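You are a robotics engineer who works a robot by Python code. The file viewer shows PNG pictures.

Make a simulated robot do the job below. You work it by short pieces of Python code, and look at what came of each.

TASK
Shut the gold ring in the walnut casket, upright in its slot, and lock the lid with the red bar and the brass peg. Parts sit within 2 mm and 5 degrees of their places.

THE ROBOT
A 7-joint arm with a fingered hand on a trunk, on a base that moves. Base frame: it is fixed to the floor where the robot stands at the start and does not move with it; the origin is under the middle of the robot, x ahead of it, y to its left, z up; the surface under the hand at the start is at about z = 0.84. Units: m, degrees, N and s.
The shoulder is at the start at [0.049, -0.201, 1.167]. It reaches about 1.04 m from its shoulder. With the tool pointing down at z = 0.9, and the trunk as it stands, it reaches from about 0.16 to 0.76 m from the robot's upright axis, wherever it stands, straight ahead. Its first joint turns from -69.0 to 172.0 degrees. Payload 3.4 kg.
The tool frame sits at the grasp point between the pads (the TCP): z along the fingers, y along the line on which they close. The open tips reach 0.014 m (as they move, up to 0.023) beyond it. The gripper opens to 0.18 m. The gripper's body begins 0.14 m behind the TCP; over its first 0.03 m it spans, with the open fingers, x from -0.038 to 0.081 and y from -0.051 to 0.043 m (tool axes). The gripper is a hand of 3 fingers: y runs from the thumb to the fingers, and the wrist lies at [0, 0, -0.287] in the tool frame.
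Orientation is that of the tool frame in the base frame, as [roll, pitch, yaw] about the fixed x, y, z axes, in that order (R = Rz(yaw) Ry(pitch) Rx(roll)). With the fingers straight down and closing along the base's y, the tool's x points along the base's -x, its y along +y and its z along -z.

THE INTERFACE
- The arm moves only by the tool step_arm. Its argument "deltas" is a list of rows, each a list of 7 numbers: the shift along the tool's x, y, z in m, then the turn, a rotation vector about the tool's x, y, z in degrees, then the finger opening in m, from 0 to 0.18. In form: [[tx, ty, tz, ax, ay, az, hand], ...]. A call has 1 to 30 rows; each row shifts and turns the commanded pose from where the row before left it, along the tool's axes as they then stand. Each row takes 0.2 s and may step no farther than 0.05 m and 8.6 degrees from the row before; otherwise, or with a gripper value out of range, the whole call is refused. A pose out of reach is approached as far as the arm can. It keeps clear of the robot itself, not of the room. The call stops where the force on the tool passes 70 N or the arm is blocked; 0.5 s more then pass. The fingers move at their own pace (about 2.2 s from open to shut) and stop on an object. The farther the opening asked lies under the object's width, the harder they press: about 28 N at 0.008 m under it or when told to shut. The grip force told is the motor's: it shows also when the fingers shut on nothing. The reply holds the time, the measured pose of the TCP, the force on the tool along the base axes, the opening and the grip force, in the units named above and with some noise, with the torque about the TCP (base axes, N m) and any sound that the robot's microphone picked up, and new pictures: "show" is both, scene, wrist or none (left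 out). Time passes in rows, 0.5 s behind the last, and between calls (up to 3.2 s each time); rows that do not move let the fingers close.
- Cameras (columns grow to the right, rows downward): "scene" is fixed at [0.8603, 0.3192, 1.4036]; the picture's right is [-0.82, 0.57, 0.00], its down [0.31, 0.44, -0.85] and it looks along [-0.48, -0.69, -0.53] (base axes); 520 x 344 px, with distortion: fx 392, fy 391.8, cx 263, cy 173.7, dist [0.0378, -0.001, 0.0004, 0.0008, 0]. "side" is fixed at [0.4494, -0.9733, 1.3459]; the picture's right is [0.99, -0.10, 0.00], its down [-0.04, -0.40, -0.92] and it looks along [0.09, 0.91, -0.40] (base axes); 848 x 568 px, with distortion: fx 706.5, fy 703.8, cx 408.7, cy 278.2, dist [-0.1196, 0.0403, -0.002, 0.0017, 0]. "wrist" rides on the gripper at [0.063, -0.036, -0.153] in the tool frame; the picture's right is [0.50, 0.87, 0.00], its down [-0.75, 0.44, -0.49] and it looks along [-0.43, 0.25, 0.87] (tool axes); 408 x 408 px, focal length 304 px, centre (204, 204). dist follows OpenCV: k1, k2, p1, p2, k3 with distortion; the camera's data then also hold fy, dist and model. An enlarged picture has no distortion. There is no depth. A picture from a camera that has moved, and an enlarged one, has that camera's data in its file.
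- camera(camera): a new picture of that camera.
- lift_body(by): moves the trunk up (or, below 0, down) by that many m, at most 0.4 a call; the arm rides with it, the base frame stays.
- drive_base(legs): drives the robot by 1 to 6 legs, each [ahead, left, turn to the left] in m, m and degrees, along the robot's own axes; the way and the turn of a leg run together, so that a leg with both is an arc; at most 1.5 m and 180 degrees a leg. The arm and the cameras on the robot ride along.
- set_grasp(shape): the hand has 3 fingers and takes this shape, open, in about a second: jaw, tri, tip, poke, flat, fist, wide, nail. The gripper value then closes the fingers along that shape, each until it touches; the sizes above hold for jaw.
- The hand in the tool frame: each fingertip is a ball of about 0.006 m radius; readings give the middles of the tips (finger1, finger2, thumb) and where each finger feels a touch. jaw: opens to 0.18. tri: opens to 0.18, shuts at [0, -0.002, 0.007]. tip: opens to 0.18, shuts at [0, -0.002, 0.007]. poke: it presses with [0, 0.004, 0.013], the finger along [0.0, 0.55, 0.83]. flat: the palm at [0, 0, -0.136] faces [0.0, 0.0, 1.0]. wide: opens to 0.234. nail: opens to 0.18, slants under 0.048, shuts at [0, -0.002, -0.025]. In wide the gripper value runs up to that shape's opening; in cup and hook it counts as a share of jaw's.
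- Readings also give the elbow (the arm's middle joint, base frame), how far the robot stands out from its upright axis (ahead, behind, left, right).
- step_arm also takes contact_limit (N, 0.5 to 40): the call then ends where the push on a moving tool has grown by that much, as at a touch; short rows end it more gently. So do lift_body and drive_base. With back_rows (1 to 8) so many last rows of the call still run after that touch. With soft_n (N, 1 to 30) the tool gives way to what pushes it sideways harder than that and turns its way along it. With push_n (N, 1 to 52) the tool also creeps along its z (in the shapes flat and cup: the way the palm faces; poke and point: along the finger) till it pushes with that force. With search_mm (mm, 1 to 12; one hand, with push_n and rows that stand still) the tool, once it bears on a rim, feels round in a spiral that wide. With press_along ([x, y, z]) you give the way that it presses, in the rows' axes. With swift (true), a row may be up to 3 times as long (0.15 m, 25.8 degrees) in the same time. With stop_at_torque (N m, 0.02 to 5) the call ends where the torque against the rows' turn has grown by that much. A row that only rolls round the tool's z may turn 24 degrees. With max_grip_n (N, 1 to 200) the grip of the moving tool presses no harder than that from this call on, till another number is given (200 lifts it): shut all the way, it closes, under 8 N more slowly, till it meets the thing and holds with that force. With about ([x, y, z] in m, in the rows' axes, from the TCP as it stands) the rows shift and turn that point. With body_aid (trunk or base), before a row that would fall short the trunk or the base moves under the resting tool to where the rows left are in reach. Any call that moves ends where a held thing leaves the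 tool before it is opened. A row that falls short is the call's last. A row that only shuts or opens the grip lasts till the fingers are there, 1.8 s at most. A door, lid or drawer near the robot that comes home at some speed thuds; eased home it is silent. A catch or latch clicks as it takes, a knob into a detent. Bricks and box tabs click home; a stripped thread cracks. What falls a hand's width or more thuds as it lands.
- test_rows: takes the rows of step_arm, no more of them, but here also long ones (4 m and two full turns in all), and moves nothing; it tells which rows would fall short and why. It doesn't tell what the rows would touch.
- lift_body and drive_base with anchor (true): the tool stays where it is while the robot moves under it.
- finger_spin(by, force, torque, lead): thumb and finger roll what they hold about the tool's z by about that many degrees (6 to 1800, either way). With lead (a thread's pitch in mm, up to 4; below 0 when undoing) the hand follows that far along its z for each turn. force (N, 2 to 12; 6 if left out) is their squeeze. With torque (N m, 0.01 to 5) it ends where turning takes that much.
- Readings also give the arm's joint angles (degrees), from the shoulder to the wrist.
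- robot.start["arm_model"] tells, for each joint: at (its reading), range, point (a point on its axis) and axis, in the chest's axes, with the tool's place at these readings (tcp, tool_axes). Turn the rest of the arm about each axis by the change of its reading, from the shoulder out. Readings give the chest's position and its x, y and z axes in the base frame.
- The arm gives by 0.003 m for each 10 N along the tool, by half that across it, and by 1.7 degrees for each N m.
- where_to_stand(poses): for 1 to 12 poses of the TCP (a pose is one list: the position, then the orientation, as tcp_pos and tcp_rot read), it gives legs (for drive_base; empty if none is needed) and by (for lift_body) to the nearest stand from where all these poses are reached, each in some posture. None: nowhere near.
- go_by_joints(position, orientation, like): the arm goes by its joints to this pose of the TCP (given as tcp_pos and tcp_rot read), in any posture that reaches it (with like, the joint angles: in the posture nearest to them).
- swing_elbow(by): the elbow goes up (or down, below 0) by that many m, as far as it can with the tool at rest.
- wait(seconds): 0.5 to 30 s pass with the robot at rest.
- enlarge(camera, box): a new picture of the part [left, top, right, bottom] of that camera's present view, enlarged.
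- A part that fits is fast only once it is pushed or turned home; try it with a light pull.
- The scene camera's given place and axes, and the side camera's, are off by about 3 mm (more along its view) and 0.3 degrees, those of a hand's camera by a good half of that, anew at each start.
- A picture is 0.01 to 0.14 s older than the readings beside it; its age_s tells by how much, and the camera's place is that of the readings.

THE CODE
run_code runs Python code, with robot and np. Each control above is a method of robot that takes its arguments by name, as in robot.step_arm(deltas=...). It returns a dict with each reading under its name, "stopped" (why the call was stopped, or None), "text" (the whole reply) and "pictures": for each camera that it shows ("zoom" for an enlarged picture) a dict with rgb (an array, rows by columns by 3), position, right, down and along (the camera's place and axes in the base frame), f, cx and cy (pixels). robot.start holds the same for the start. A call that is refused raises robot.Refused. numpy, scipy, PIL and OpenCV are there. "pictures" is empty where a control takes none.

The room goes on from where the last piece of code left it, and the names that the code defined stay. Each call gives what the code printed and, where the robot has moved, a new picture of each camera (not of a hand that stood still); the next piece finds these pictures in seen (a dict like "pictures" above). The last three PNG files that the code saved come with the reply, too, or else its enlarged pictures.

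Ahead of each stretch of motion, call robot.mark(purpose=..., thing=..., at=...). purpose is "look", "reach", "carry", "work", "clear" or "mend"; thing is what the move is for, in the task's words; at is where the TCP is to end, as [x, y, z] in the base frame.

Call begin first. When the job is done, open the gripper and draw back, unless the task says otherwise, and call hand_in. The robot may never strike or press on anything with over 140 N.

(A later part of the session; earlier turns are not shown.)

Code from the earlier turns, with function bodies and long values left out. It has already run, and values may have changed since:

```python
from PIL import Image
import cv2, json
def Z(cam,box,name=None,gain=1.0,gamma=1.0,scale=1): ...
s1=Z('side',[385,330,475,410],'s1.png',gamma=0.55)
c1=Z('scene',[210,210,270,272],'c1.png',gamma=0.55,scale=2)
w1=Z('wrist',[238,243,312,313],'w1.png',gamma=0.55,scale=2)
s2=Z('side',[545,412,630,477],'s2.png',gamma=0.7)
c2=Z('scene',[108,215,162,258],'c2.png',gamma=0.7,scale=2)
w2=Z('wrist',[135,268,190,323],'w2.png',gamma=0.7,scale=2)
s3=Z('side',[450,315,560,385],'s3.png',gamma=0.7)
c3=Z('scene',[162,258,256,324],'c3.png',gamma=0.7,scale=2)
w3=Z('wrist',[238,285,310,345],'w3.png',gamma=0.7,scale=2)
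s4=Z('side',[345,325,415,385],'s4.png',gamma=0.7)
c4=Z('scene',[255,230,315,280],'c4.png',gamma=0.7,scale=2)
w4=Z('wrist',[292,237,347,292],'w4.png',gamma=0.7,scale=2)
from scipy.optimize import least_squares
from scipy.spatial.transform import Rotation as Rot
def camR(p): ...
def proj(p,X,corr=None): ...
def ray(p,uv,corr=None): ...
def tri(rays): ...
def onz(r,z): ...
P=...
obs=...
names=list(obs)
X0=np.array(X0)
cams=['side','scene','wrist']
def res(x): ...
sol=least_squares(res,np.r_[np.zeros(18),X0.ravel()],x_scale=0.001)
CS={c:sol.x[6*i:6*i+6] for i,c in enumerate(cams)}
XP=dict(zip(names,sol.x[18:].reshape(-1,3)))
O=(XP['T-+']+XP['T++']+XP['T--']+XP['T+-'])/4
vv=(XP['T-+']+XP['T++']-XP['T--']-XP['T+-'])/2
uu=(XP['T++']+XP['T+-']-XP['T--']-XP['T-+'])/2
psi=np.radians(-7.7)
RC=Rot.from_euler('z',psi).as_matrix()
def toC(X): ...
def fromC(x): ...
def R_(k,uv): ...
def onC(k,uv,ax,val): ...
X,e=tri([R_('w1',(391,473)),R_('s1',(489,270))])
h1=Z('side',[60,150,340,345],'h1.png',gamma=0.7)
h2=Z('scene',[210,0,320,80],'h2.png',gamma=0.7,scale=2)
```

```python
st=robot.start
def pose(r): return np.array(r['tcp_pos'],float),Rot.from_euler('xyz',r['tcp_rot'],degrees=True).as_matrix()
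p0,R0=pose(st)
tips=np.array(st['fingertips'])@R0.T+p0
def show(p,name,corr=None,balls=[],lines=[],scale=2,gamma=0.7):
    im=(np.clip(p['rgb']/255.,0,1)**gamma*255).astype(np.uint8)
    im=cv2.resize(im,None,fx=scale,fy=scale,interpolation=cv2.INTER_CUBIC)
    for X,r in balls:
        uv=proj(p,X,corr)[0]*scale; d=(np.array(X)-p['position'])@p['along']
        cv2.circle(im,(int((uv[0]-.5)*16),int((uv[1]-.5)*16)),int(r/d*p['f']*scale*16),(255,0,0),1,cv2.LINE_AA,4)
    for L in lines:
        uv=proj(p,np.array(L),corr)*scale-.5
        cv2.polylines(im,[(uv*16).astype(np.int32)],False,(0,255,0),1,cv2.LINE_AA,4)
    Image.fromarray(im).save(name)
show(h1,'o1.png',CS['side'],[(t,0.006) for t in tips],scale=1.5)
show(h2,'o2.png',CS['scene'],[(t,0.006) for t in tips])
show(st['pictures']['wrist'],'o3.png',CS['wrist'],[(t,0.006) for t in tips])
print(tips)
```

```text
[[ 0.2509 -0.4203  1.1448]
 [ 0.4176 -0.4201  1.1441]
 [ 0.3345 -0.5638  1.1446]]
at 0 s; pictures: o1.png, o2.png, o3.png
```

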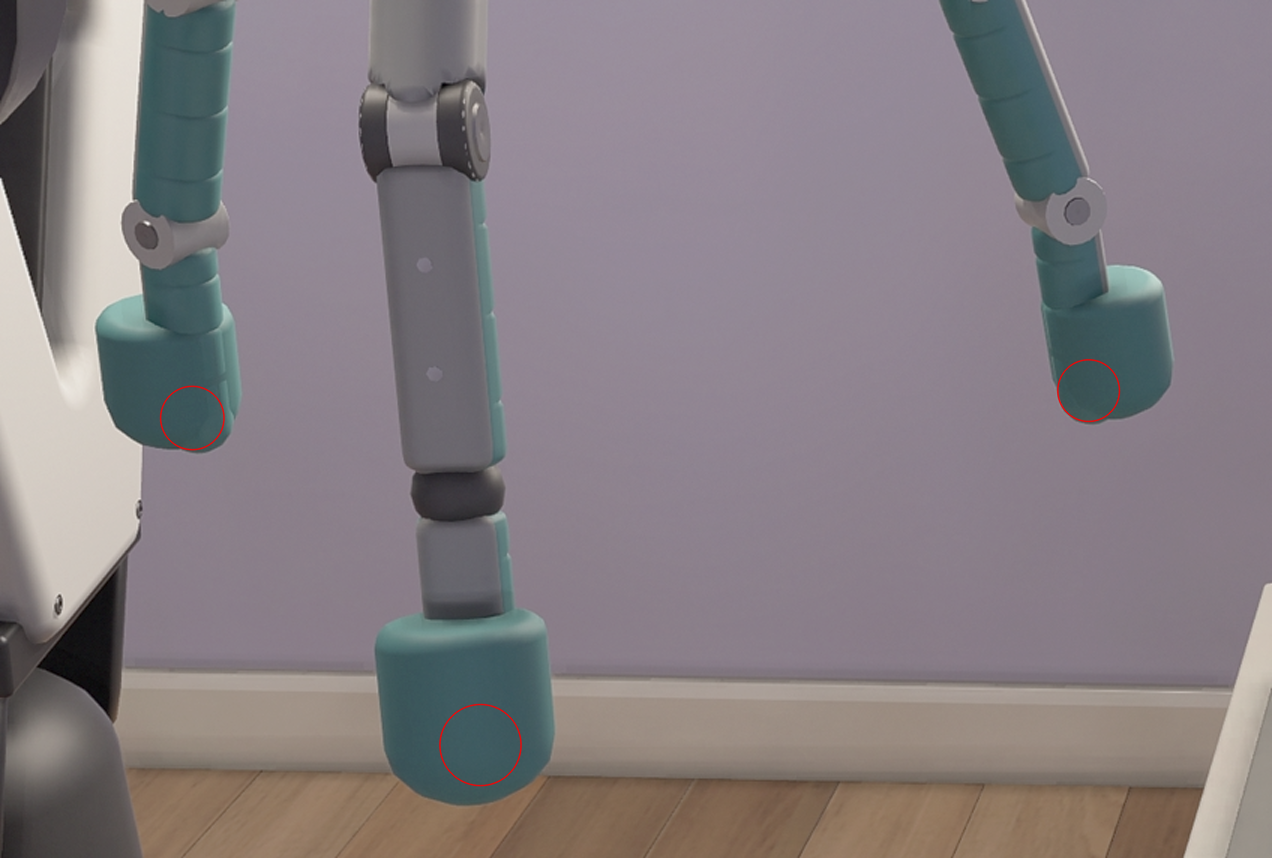

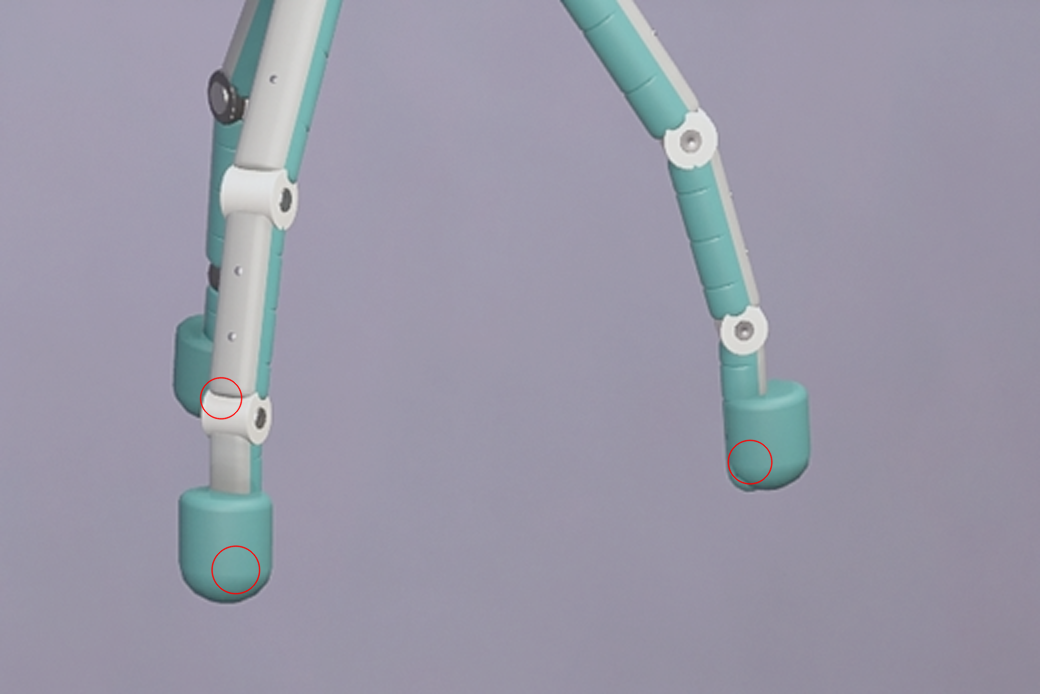

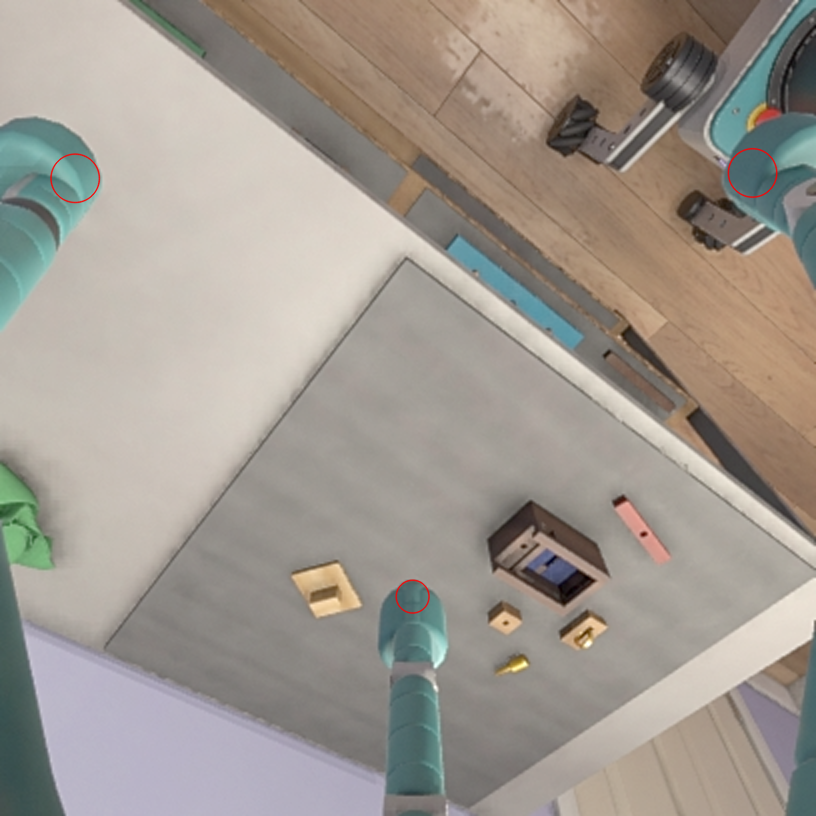

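```python
s5=Z('side',[452,320,494,350])
c5=Z('scene',[217,283,255,313])
w5=Z('wrist',[276,302,308,334])
def circ(c,ax,r,n=60):
    ax=np.array(ax,float);ax/=np.linalg.norm(ax)
    a=np.cross(ax,[0,0,1.]) if abs(ax[2])<.9 else np.cross(ax,[0,1.,0]); a/=np.linalg.norm(a); b=np.cross(ax,a)
    t=np.linspace(0,2*np.pi,n)[:,None]
    return np.array(c)+r*(np.cos(t)*a+np.sin(t)*b)
def ringlines(c,ax,ro=0.0106,ri=0.0087,w=0.0048):
    ax=np.array(ax,float);ax/=np.linalg.norm(ax)
    return [circ(np.array(c)+s*w/2*ax,ax,r) for s in(-1,1) for r in(ro,ri)]
RS=np.mean([XP[k] for k in ['R--','R+-','R++','R-+']],0)
print(RS,toC(RS))
U=RC[:,0];V=RC[:,1];W=np.array([0,0,1.])
X,e=tri([R_('s3',(180,113)),R_('c3',(776,362)),R_('w3',(628,490))]);print(X,e,(X-RS)@RC*1000)
rc=RS+U*0.0016+W*0.0012
for p,n,c,s in [(s5,'o1.png','side',1),(c5,'o2.png','scene',2),(w5,'o3.png','wrist',2)]:
    show(p,n,CS[c],lines=ringlines(rc,V),scale=s)
```

```text
side [452, 320, 494, 350] (572, 848, 3) 10217.2 -508.3 -541.0
scene [217, 283, 255, 313] (347, 520, 3) 4582.4 575.1 -1274.0
wrist [276, 302, 308, 334] (408, 408, 3) 3873.0 -918.0 -1249.5
[ 0.6337 -0.0834  0.8607] [ 60.1999 114.8949  11.7092]
[ 0.6348 -0.0836  0.8743] [np.float64(0.40140596685964364), np.float64(0.44638965420487864), np.float64(0.7590328052111273)] [ 1.2134 -0.1123 13.5686]
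at 0 s; pictures: o1.png, o2.png, o3.png
```

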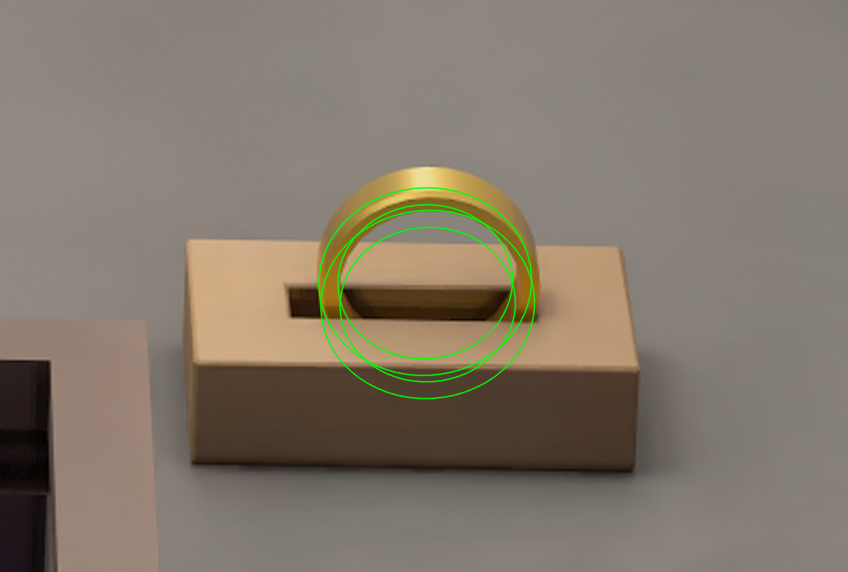

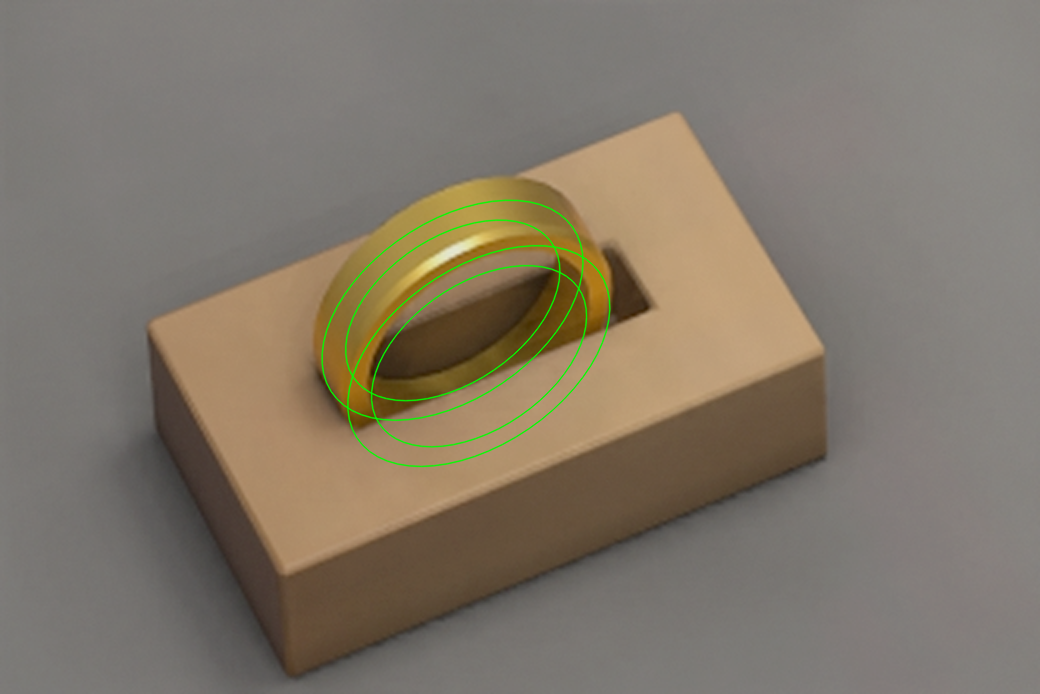

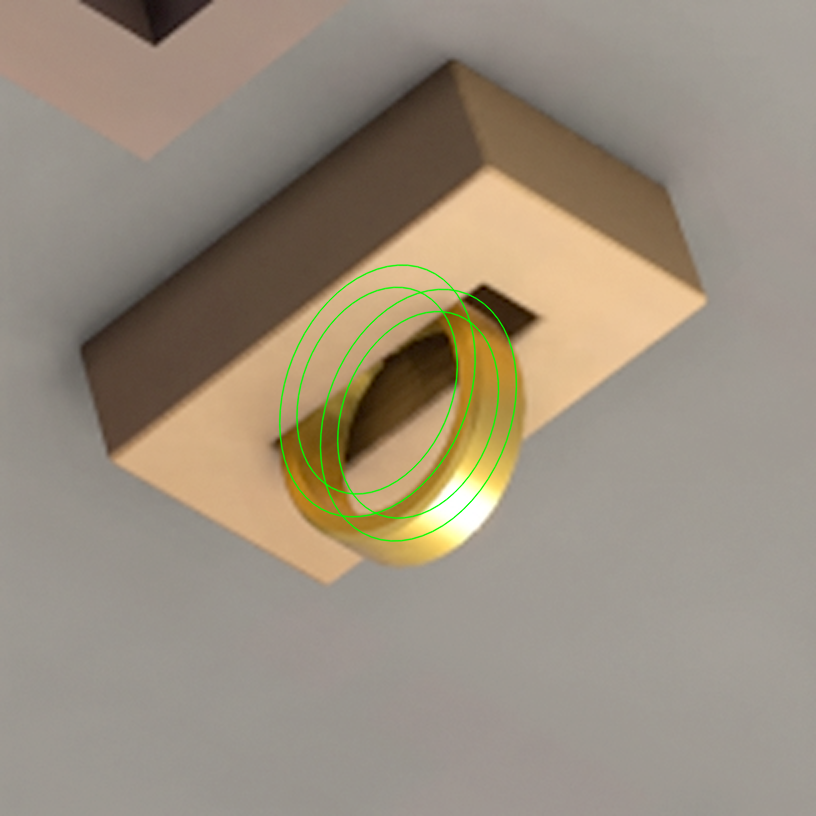

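```python
rc=RS+U*0.0017+W*0.0029
for p,n,c,s in [(s5,'o1.png','side',1),(c5,'o2.png','scene',2),(w5,'o3.png','wrist',2)]:
    show(p,n,CS[c],lines=ringlines(rc,V,0.0109,0.0087,0.005),scale=s)
Xt,e=tri([R_('s3',(770,279)),R_('c3',(96,571)),R_('w3',(110,657))]);print('peg tip',Xt,e)
Xh,e=tri([R_('s3',(551,250)),R_('c3',(344,531)),R_('w3',(282,577))]);print('peg top',Xh,e, np.linalg.norm(Xt-Xh),np.degrees(np.arctan2(*(Xt-Xh)[[1,0]])))
def Rdown(yaw):  # yaw 0: start orientation
    return Rot.from_euler('z',yaw,degrees=True).as_matrix()@np.diag([-1.,1,-1])
def eul(R): return list(Rot.from_matrix(R).as_euler('xyz',degrees=True))
for nm,pp,yaw in [('ring',rc,-7.7),('slot',fromC([0,10,30]),-7.7),('lid',[0.718,-0.344,0.87],-41),('bar',[0.4965,-0.119,0.862],68),('bar2',[0.4965,-0.119,0.862],-112),('peg',[0.73,-0.125,0.862],70),('peg',[0.73,-0.125,0.862],-110)]:
    print(nm,robot.where_to_stand(poses=[list(map(float,pp))+eul(Rdown(yaw))])['text'])
```

```text
peg tip [ 0.7383 -0.1246  0.8561] [np.float64(0.04968504573368788), np.float64(0.18252699382118673), np.float64(0.1400774423333222)]
peg top [ 0.7019 -0.1089  0.8558] [np.float64(0.7449691124503143), np.float64(0.3652883055159059), np.float64(0.4765152605033188)] 0.03967585126044777 -23.398875052440392
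ring legs: []
by: 0.0
slot legs: []
by: 0.0
lid legs: [[0.075, -0.075, 0.0]]
by: 0.0
bar legs: []
by: 0.0
bar2 legs: []
by: 0.0
peg legs: [[0.075, 0.0, 0.0]]
by: -0.1
peg legs: [[0.075, 0.0, 0.0]]
by: -0.1
at 0 s; pictures: scene, wrist, side, o1.png, o2.png, o3.png
```

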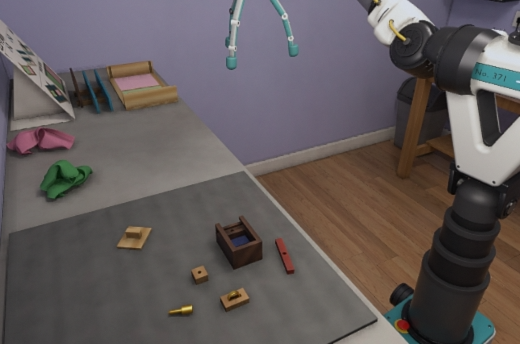

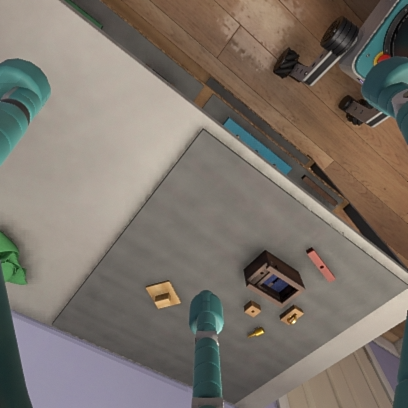

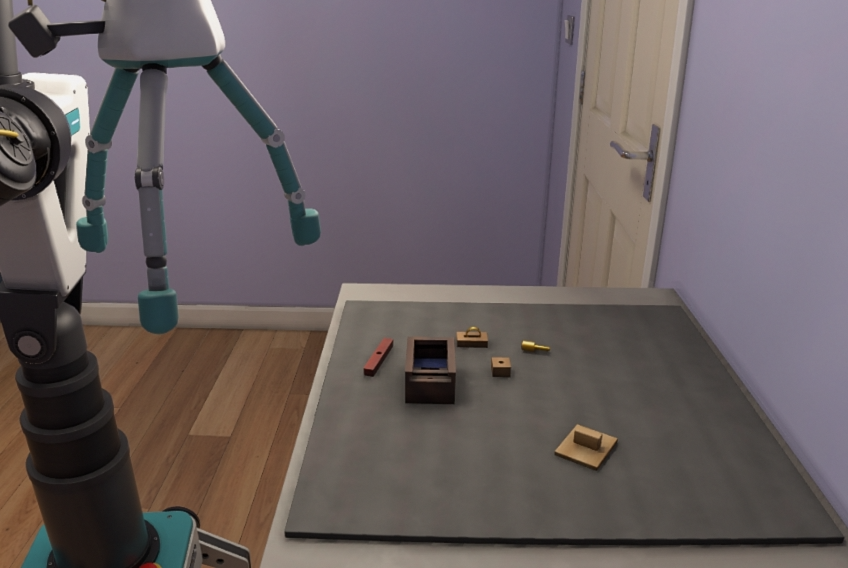

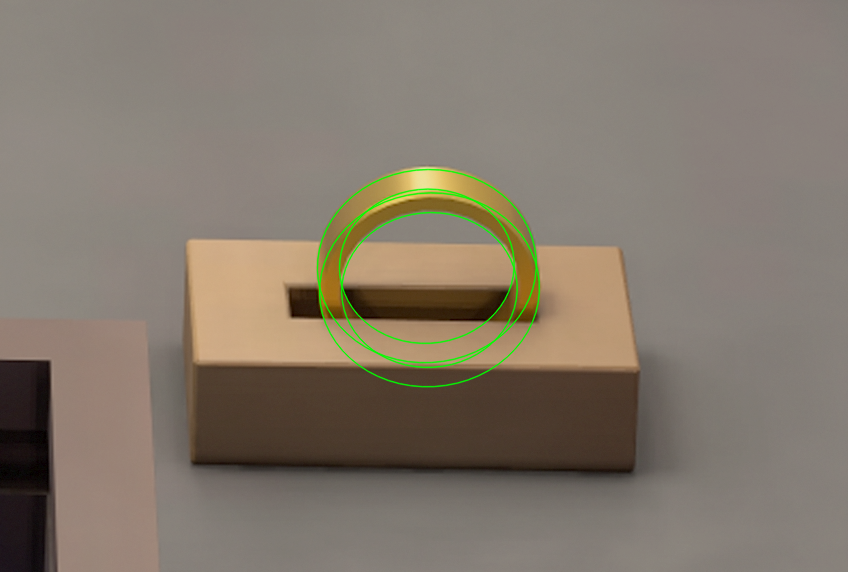

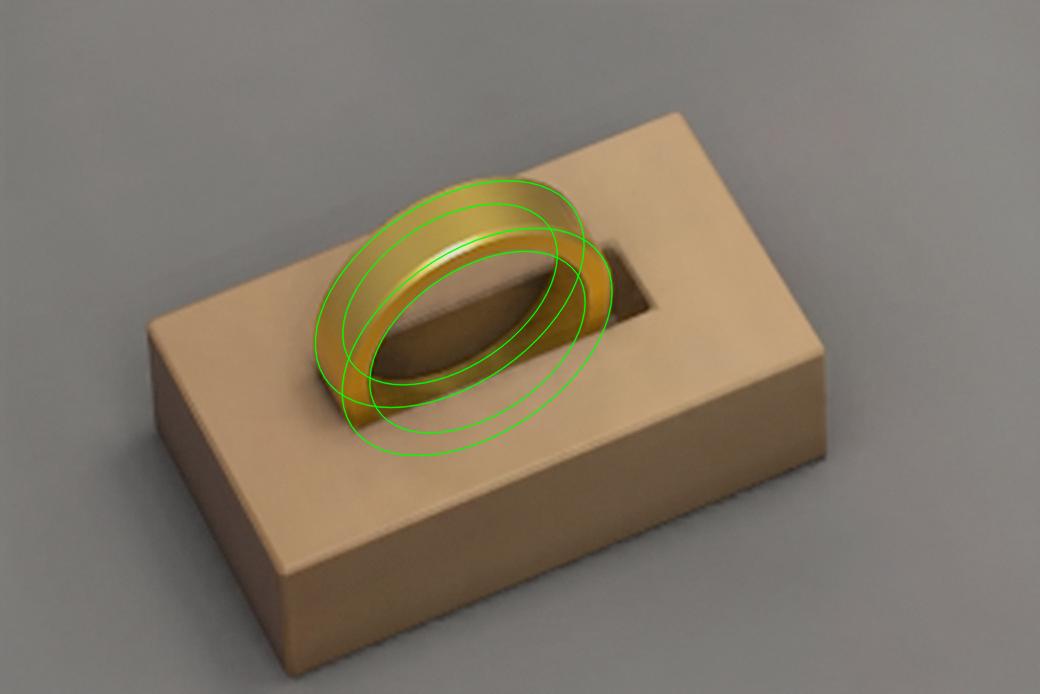

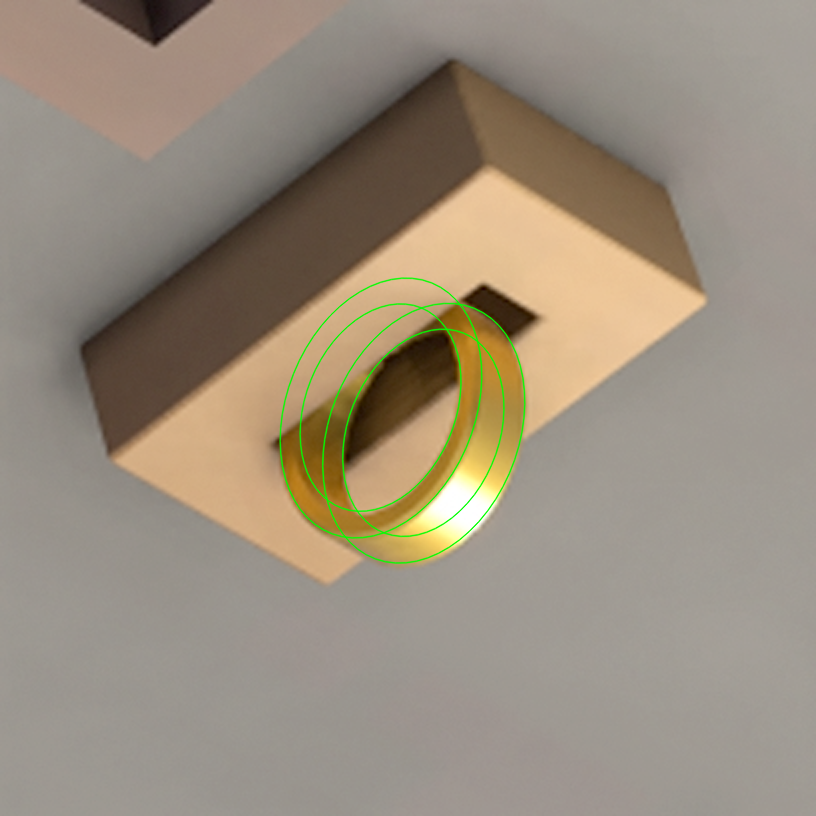

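```python
rc=RS+U*0.0017+W*0.003
last=robot.start
def delta(pa,Ra,pb,Rb,g):
    return [float(x) for x in np.r_[Ra.T@(pb-pa),Rot.from_matrix(Ra.T@Rb).as_rotvec(degrees=True),g]]
def rows_from(pa,Ra,poses):
    rows=[]
    for pb,Rb,g in poses:
        rows.append(delta(pa,Ra,np.array(pb),Rb,g)); pa,Ra=np.array(pb),Rb
    return rows
def T(poses):
    pa,Ra=pose(last)
    r=robot.test_rows(deltas=rows_from(pa,Ra,poses)); print(r['text']); return r
T([(rc+[0,0,.08],Rdown(-7.7),.03),(rc+[0,0,.01],Rdown(-7.7),.03),(fromC([0,10,80]),Rdown(-7.7),.03),(fromC([0,10,30]),Rdown(-7.7),.03),(fromC([0,10,90]),Rdown(-7.7),.03),([0.718,-0.344,0.92],Rdown(-41),.03),([0.718,-0.344,0.868],Rdown(-41),.03)])
T([([0.712,-0.113,0.93],Rdown(66.6),.03),([0.712,-0.113,0.864],Rdown(66.6),.03)])
T([([0.712,-0.113,0.93],Rdown(-113.4),.03),([0.712,-0.113,0.864],Rdown(-113.4),.03)])
T([([0.712,-0.113,0.93],Rdown(-23.4),.03),([0.712,-0.113,0.864],Rdown(-23.4),.03)])
```

```text
would fall short: row 1, 2, 3 (row 1: joint 1, 2 at its end (1 is at the shoulder); short by 0.047 m and 1.0 degrees; another posture of the arm reaches the last pose; with body_aid the robot looks for a place from which the rows are in reach)
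fingertips at the last pose, as now bent (base frame): [[0.687, -0.252, 0.862], [0.812, -0.361, 0.862], [0.655, -0.415, 0.862]]
would fall short: row 1, 2 (row 1: joint 1, 2 at its end (1 is at the shoulder); short by 0.084 m and 10.0 degrees; another posture of the arm reaches the last pose; with body_aid the robot looks for a place from which the rows are in reach)
fingertips at the last pose, as now bent (base frame): [[0.635, -0.169, 0.858], [0.701, -0.017, 0.858], [0.8, -0.15, 0.858]]
would fall short: row 1, 2 (row 1: joint 2, 7 at its end (1 is at the shoulder); short by 0.238 m and 48.0 degrees; another posture of the arm reaches the last pose; with body_aid the robot looks for a place from which the rows are in reach)
fingertips at the last pose, as now bent (base frame): [[0.789, -0.055, 0.858], [0.723, -0.207, 0.858], [0.624, -0.074, 0.858]]
would fall short: row 1, 2 (row 1: joint 1, 2 at its end (1 is at the shoulder); short by 0.084 m and 4.0 degrees; another posture of the arm reaches the last pose; with body_aid the robot looks for a place from which the rows are in reach)
fingertips at the last pose, as now bent (base frame): [[0.655, -0.035, 0.858], [0.807, -0.101, 0.858], [0.674, -0.2, 0.858]]
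at 0 s; pictures: scene, wrist, side
```

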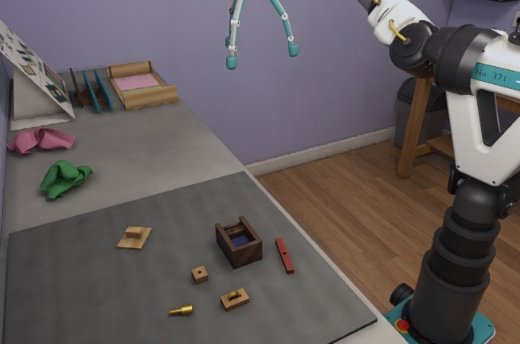

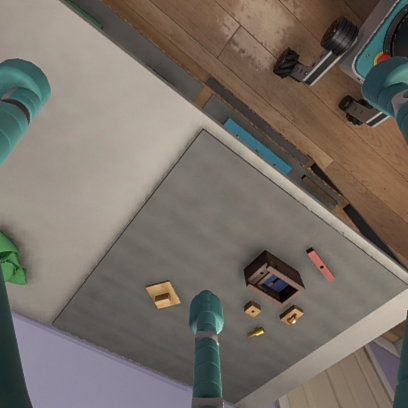

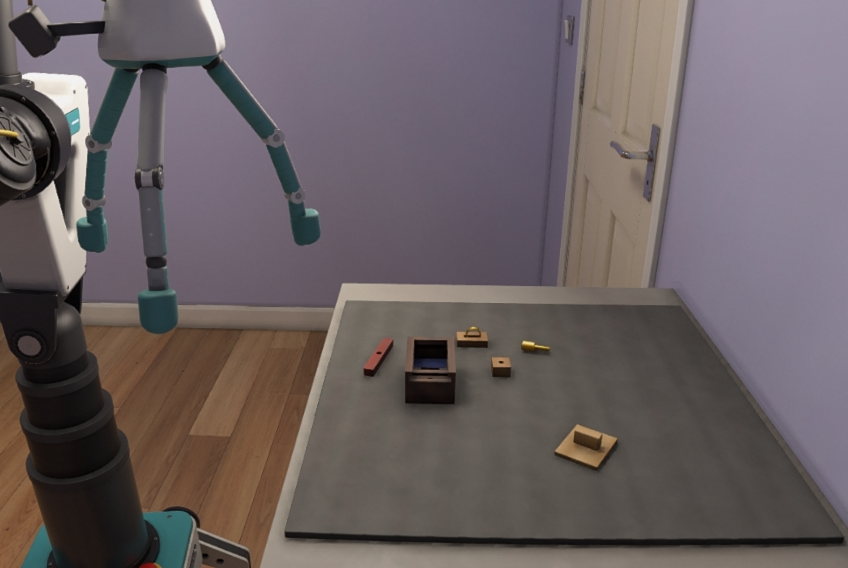

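```python
AM=robot.start['arm_model']
q0=np.array(AM['at']); QR=np.array(AM['range']); JP=np.array(AM['point']); JA=np.array(AM['axis']); JA/=np.linalg.norm(JA,axis=1)[:,None]
def orth(M):
    U_,S_,Vt=np.linalg.svd(M); return U_@Vt
TA=orth(np.array(AM['tool_axes']).T); TP=np.array(AM['tcp'])
def chest(r): return np.array(r['chest position']),orth(np.array(r['chest axes']).T)
def fk(q,ch=None,full=False):
    cp,cR=ch if ch is not None else chest(last)
    R=np.eye(3);t=np.zeros(3);pts=[]
    for i in range(7):
        pts.append(R@JP[i]+t)
        Ri=Rot.from_rotvec(JA[i]*np.radians(q[i]-q0[i])).as_matrix()
        t=t+R@(JP[i]-Ri@JP[i]); R=R@Ri
    p=cp+cR@(R@TP+t); Rt=cR@R@TA
    if full: return p,Rt,np.array(pts)@cR.T+cp
    return p,Rt
print(fk(q0,full=True))
def ik(p,R,qi,ch=None,w=1e-4):
    def f(q):
        pp,RR=fk(q,ch)
        return np.r_[(pp-p),Rot.from_matrix(RR.T@R).as_rotvec()*0.3,w*np.radians(q-qi)]
    s=least_squares(f,np.clip(qi,QR[:,0]+1,QR[:,1]-1),bounds=(QR[:,0],QR[:,1]))
    return s.x,np.linalg.norm(s.fun[:6])
rng=np.random.default_rng(0)
def allik(p,R,n=25,ch=None):
    out=[]
    for i in range(n):
        qi=rng.uniform(QR[:,0],QR[:,1]); q,e=ik(np.array(p),R,qi,ch)
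        if e<5e-4: out.append(q)
    for q in sorted(out,key=lambda q:q[0]): print(q.round(0),'elbow',fk(q,ch,True)[2][3].round(3),'margin',np.minimum(q-QR[:,0],QR[:,1]-q).min().round(0))
    return out
print('ring'); a=allik(rc+[0,0,.05],Rdown(-7.7),30)
print('lid'); a=allik([0.718,-0.344,0.868],Rdown(-41),20)
```

```text
(array([ 0.3331, -0.4609,  1.1544]), array([[-1.    ,  0.0003,  0.0004],
       [ 0.0003,  1.    , -0.0047],
       [-0.0004, -0.0047, -1.    ]]), array([[ 0.0491, -0.1259,  1.167 ],
       [ 0.0491, -0.2009,  1.167 ],
       [ 0.0259, -0.3035,  1.2144],
       [ 0.0019, -0.5446,  1.3363],
       [ 0.1107, -0.5577,  1.3805],
       [ 0.3329, -0.4596,  1.4416],
       [ 0.3329, -0.4598,  1.3866]]))
ring
[  76.   23.  -57.   95.   72. -115.  -20.] elbow [ 0.398 -0.327  1.06 ] margin 0.0
[  76.   23.  -57.   95.   72. -115.  -20.] elbow [ 0.398 -0.327  1.06 ] margin 0.0
[  76.   23.  -57.   95.   72. -115.  -20.] elbow [ 0.398 -0.327  1.06 ] margin 0.0
[  76.   21.  -49.   73. -120.  115.  136.] elbow [ 0.402 -0.319  1.065] margin 0.0
[  76.   21.  -49.   73. -120.  115.  136.] elbow [ 0.402 -0.319  1.065] margin 0.0
[  76.   21.  -49.   73. -120.  115.  136.] elbow [ 0.402 -0.319  1.065] margin 0.0
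[ 128.   15. -147.   76.  -41.   62.  128.] elbow [ 0.379 -0.286  1.349] margin 0.0
[ 128.   15. -147.   76.  -41.   62.  128.] elbow [ 0.379 -0.286  1.349] margin 0.0
lid
[ 71.  -4.  43.  66. 135. 115.  90.] elbow [ 0.408 -0.196  1.026] margin 0.0
[  86.   38.  -67.   46. -108.   97.  136.] elbow [ 0.369 -0.413  1.124] margin 18.0
[ 90.  41. -81.  70.  84. -93. -20.] elbow [ 0.36  -0.429  1.14 ] margin 22.0
[ 93. -17.  87.  70.  93.  91.  78.] elbow [ 0.426 -0.119  1.151] margin 6.0
[ 93. -15.  87.  45. -87. -90. -79.] elbow [ 0.429 -0.134  1.155] margin 8.0
[ 97. -17.  95.  70.  87.  86.  78.] elbow [ 0.426 -0.119  1.176] margin 6.0
[ 98.  41. -97.  70.  93. -86. -20.] elbow [ 0.36  -0.429  1.177] margin 29.0
[ 111.   37. -122.   69.  110.  -74.  -23.] elbow [ 0.366 -0.41   1.24 ] margin 25.0
[121.   1. 147.  64.  34.  60.  96.] elbow [ 0.407 -0.227  1.309] margin 0.0
at 0 s; pictures: none, as the robot has not moved
```

```python
def ik(p,R,qi,ch=None,w=1e-2,it=3):
    q=np.array(qi,float)
    for k in range(it):
        qr=q.copy(); ww=w/(10**k)
        def f(q):
            pp,RR=fk(q,ch)
            return np.r_[(pp-p),Rot.from_matrix(RR.T@R).as_rotvec()*0.3,ww*np.radians(q-qr)]
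        s=least_squares(f,np.clip(q,QR[:,0]+.1,QR[:,1]-.1),bounds=(QR[:,0],QR[:,1])); q=s.x
    return q,np.linalg.norm(s.fun[:6])
seeds={'A':[95,35,-95,85,92,-88,-20],'B':[95,35,-95,65,-88,88,140]}
tests=[('ring',rc+[0,0,.05],-7.7),('ringlo',rc+[0,0,.01],-7.7),('slot',fromC([0,10,30]),-7.7),('lid',[0.718,-0.344,0.868],-41),('lidin',fromC([0,-80,55]),-7.7),
 ('bar',[0.4965,-0.119,0.862],68),('bar',[0.4965,-0.119,0.862],-112),('barin',fromC([-60,-31,45]),-7.7),('barin',fromC([-60,-31,45]),172.3),('barin',fromC([-60,-31,45]),82.3),('barin',fromC([-60,-31,45]),-97.7),('peg',[0.712,-0.113,0.864],66.6),('peg',[0.712,-0.113,0.864],-113.4),('peg',[0.712,-0.113,0.864],-23.4)]
for sn,s in seeds.items():
    print(sn)
    for nm,pp,yaw in tests:
        s2_=np.array(s,float); s2_[6]=np.clip(s2_[6]-(yaw+7.7),-170,170)
        q,e=ik(np.array(pp),Rdown(yaw),s2_); print(nm,yaw,q.round(0),round(e,4),fk(q,None,True)[2][3].round(3))
```

```text
A
ring -7.7 [100.  30. -92.  95.  94. -90. -17.] 0.0 [ 0.397 -0.365  1.196]
ringlo -7.7 [ 97.  30. -93.  96.  91. -87. -17.] 0.0 [ 0.398 -0.365  1.176]
slot -7.7 [ 98.  48. -93. 115.  91. -88. -16.] 0.0 [ 0.329 -0.466  1.178]
lid -41 [ 96.  41. -94.  70.  92. -87. -20.] 0.0 [ 0.36 -0.43  1.17]
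lidin -7.7 [100.  59. -92. 117.  93. -91. -25.] 0.0 [ 0.274 -0.515  1.185]
bar 68 [ 96.  45. -94. 126.  89. -87. -77.] 0.0 [ 0.342 -0.453  1.17 ]
bar -112 [ 96.  45. -94. 126.  89. -87. 103.] 0.0 [ 0.342 -0.453  1.169]
barin -7.7 [100.  58. -92. 128.  92. -90. -13.] 0.0 [ 0.279 -0.511  1.182]
barin 172.3 [ 142.   39. -147.  139.   88.  -53. -172.] 0.0643 [ 0.281 -0.431  1.373]
barin 82.3 [ 100.   58.  -92.  128.   92.  -90. -103.] 0.0 [ 0.279 -0.511  1.182]
barin -97.7 [100.  58. -92. 128.  92. -90.  77.] 0.0 [ 0.279 -0.511  1.182]
peg 66.6 [  96.   24.  -94.   75.   91.  -87. -105.] 0.0 [ 0.414 -0.328  1.169]
peg -113.4 [ 96.  24. -94.  75.  91. -87.  75.] 0.0 [ 0.414 -0.328  1.169]
peg -23.4 [ 96.  24. -94.  75.  91. -87. -15.] 0.0 [ 0.414 -0.328  1.169]
B
ring -7.7 [100.  28. -92.  72. -86.  91. 141.] 0.0 [ 0.403 -0.354  1.193]
ringlo -7.7 [ 97.  28. -93.  72. -88.  88. 142.] 0.0 [ 0.403 -0.354  1.174]
slot -7.7 [ 98.  46. -94.  92. -88.  88. 144.] 0.0 [ 0.337 -0.458  1.177]
lid -41 [ 96.  39. -94.  45. -87.  88. 137.] 0.0 [ 0.369 -0.417  1.167]
lidin -7.7 [100.  57. -93.  94. -88.  91. 134.] 0.0 [ 0.283 -0.508  1.184]
bar 68 [ 97.  44. -94. 104. -90.  87.  82.] 0.0 [ 0.349 -0.443  1.171]
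bar -112 [ 114.   48. -147.   89.  -25.   46.  172.] 0.2402 [ 0.313 -0.476  1.229]
barin -7.7 [ 99.  56. -93. 106. -88.  90. 147.] 0.0 [ 0.289 -0.503  1.181]
barin 172.3 [ 99.  56. -93. 106. -88.  90. -33.] 0.0 [ 0.289 -0.503  1.181]
barin 82.3 [ 99.  56. -93. 106. -88.  90.  57.] 0.0 [ 0.289 -0.503  1.181]
barin -97.7 [ 125.   49. -147.   82.  -40.   67.  172.] 0.1796 [ 0.293 -0.481  1.274]
peg 66.6 [ 96.  22. -94.  51. -88.  87.  52.] 0.0 [ 0.418 -0.315  1.166]
peg -113.4 [  93.    7. -147.    2.  -23.   93.  172.] 0.1646 [ 0.432 -0.229  1.122]
peg -23.4 [ 96.  22. -94.  51. -88.  87. 142.] 0.0 [ 0.418 -0.315  1.166]
at 0 s; pictures: none, as the robot has not moved
```

```python
LOG=[]
def rep(r):
    global last
    last=r; LOG.append(r)
    print(r['text'])
    return r
def smooth_path(way,g0=None,vmax=0.035,wmax=7.0,nmin=2,n=None):
    # way: list of (p,R,g) with first = start; returns eased poses along a spline through the way points
    from scipy.interpolate import PchipInterpolator
    ps=np.array([w[0] for w in way],float); Rs=[w[1] for w in way]; gs=np.array([w[2] for w in way],float)
    seg=[max(np.linalg.norm(ps[i+1]-ps[i])/vmax,np.degrees(Rot.from_matrix(Rs[i].T@Rs[i+1]).magnitude())/wmax,1e-3) for i in range(len(way)-1)]
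    s=np.r_[0,np.cumsum(seg)]
    from scipy.spatial.transform import Slerp
    fp=PchipInterpolator(s,ps); fr=Slerp(s,Rot.from_matrix(np.array(Rs)))
    N=n or max(nmin,int(np.ceil(s[-1]*1.2))+1)
    while True:
        t=np.linspace(0,1,N+1); a=0.2
        e=np.where(t<a,t*t/(2*a),np.where(t>1-a,1-a-(1-t)**2/(2*a),t-a/2))/(1-a)
        ss=np.clip(e*s[-1],0,s[-1])
        out=[(fp(x),fr(x).as_matrix(),float(gs[min(np.searchsorted(s,x-1e-9),len(gs)-1)] if x>0 else gs[1])) for x in ss[1:]]
        rows=np.array(rows_from(ps[0],Rs[0],out))
        if np.linalg.norm(rows[:,:3],axis=1).max()<0.049 and np.linalg.norm(rows[:,3:6],axis=1).max()<8.5: return out
        N+=1
def move(way,show='none',test=False,start=None,vmax=0.035,wmax=7.0,n=None,tail=0,**kw):
    pa,Ra=start if start is not None else pose(last)
    poses=smooth_path([(pa,Ra,way[0][2])]+[(np.array(p,float),R,g) for p,R,g in way],vmax=vmax,wmax=wmax,n=n)
    poses+= [poses[-1]]*tail
    rows=rows_from(pa,Ra,poses)
    if test:
        print(len(rows),robot.test_rows(deltas=rows[:30])['text']); return rows
    for i in range(0,len(rows),30):
        r=rep(robot.step_arm(deltas=rows[i:i+30],**kw))
        if r['stopped']: break
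    return r
ringTCP=rc+V*0.0043+W*0.0115
robot.mark(purpose='reach',thing='gold ring',at=[float(x) for x in ringTCP])
r=rep(robot.go_by_joints(position=[float(x) for x in ringTCP+[-0.005,-0.01,0.125]],orientation=eul(Rdown(-7.7)),like=[104,30,-92,70,-86,95,141]))
if not r['stopped']:
    r=move([(ringTCP+[0,0,0.03],Rdown(-7.7),0.026)],n=9)
```

```text
time: 4.8
tcp_pos: [0.6309, -0.0887, 1.0005]
tcp_rot: [179.6, -0.2, 172.5]
ft_force: [0.8, -0.5, 0.5]
wrist_torque: [0.0, 0.02, -0.01]
gripper_width: 0.1799
gripper_force: 0.1
shape: jaw
fingertips: [[0.0831, 0.048, 0.0068], [-0.0836, 0.0482, 0.0072], [-0.0005, -0.0955, 0.0066]]
joint angles: [106.2, 28.1, -88.5, 71.3, -83.2, 99.0, 141.4]
elbow: [0.3954, -0.3526, 1.2321]
trunk travel left (down, up): [-0.275, 0.267]
robot x, y, heading: [-0.0037, 0.001, 0.2]
stands out: [0.729, 0.256, 0.239, 0.432]
chest position: [0.0349, -0.0048, 1.166]
chest axes: [[0.9948, 0.0004, -0.1022], [0.0, 1.0, 0.0034], [0.1022, -0.0034, 0.9948]]
time: 7.1
tcp_pos: [0.6356, -0.0798, 0.9043]
tcp_rot: [-179.6, 0.1, 172.2]
ft_force: [-0.5, -0.3, 0.4]
wrist_torque: [0.02, -0.01, 0.01]
gripper_width: 0.0308
gripper_force: 7.9
shape: jaw
fingertips: [[0.0162, 0.0096, 0.0054], [-0.016, 0.0089, 0.0061], [-0.0001, -0.0183, 0.0053]]
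joint angles: [99.1, 27.5, -91.1, 72.6, -87.8, 91.6, 142.9]
elbow: [0.4038, -0.351, 1.1882]
joints allow a turn about the tool's z of: [30.0, -310.0]
trunk travel left (down, up): [-0.275, 0.267]
robot x, y, heading: [-0.0037, 0.001, 0.2]
stands out: [0.731, 0.256, 0.239, 0.428]
chest position: [0.0349, -0.0048, 1.1661]
chest axes: [[0.9948, 0.0003, -0.1022], [0.0, 1.0, 0.0034], [0.1022, -0.0033, 0.9948]]
at 7 s; pictures: scene, wrist, side
```

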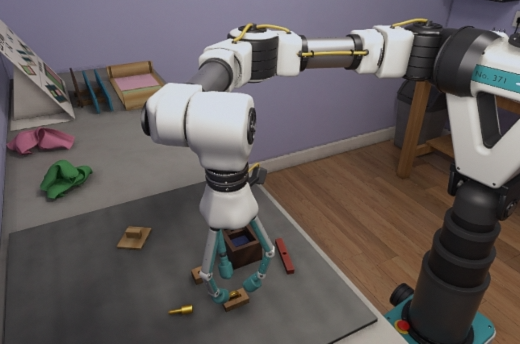

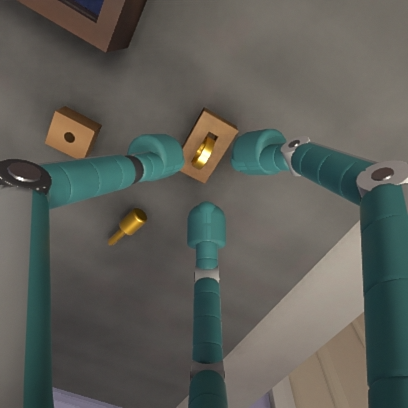

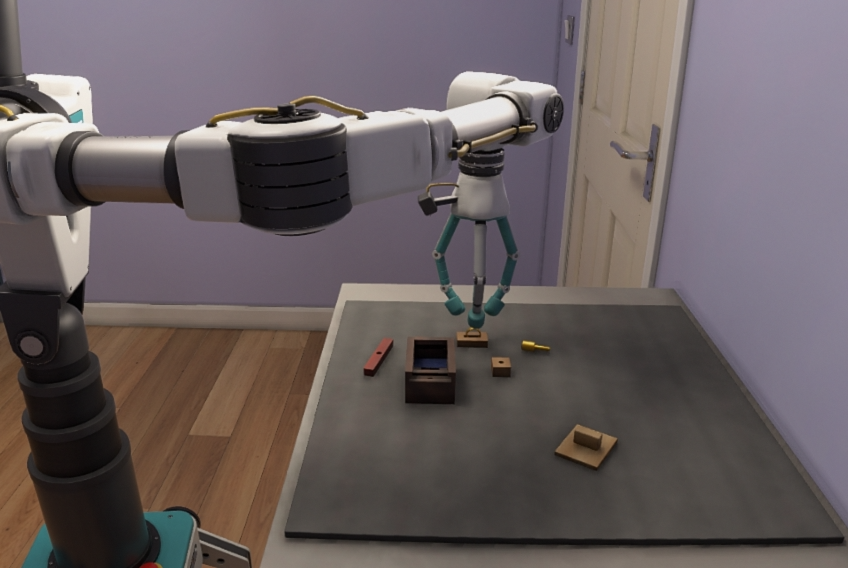

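```python
def tipsW(r):
    p,R=pose(r); return np.array(r['fingertips'])@R.T+p
h1=Z('side',[405,205,555,355]);h2=Z('scene',[180,215,290,315]);h3=Z('wrist',[110,90,300,280])
tw=tipsW(last)
show(h1,'o1.png',CS['side'],[(t,0.006) for t in tw],scale=2)
show(h2,'o2.png',CS['scene'],[(t,0.006) for t in tw],scale=3)
show(h3,'o3.png',CS['wrist'],[(t,0.006) for t in tw],lines=ringlines(rc,V,0.011,0.0088,0.005),scale=2.5)
```

```text
side [405, 205, 555, 355] (572, 848, 3) 2666.6 153.3 278.6
scene [180, 215, 290, 315] (347, 520, 3) 1366.9 357.3 -143.9
wrist [110, 90, 300, 280] (408, 408, 3) 652.3 201.9 244.8
at 7 s; pictures: o1.png, o2.png, o3.png
```

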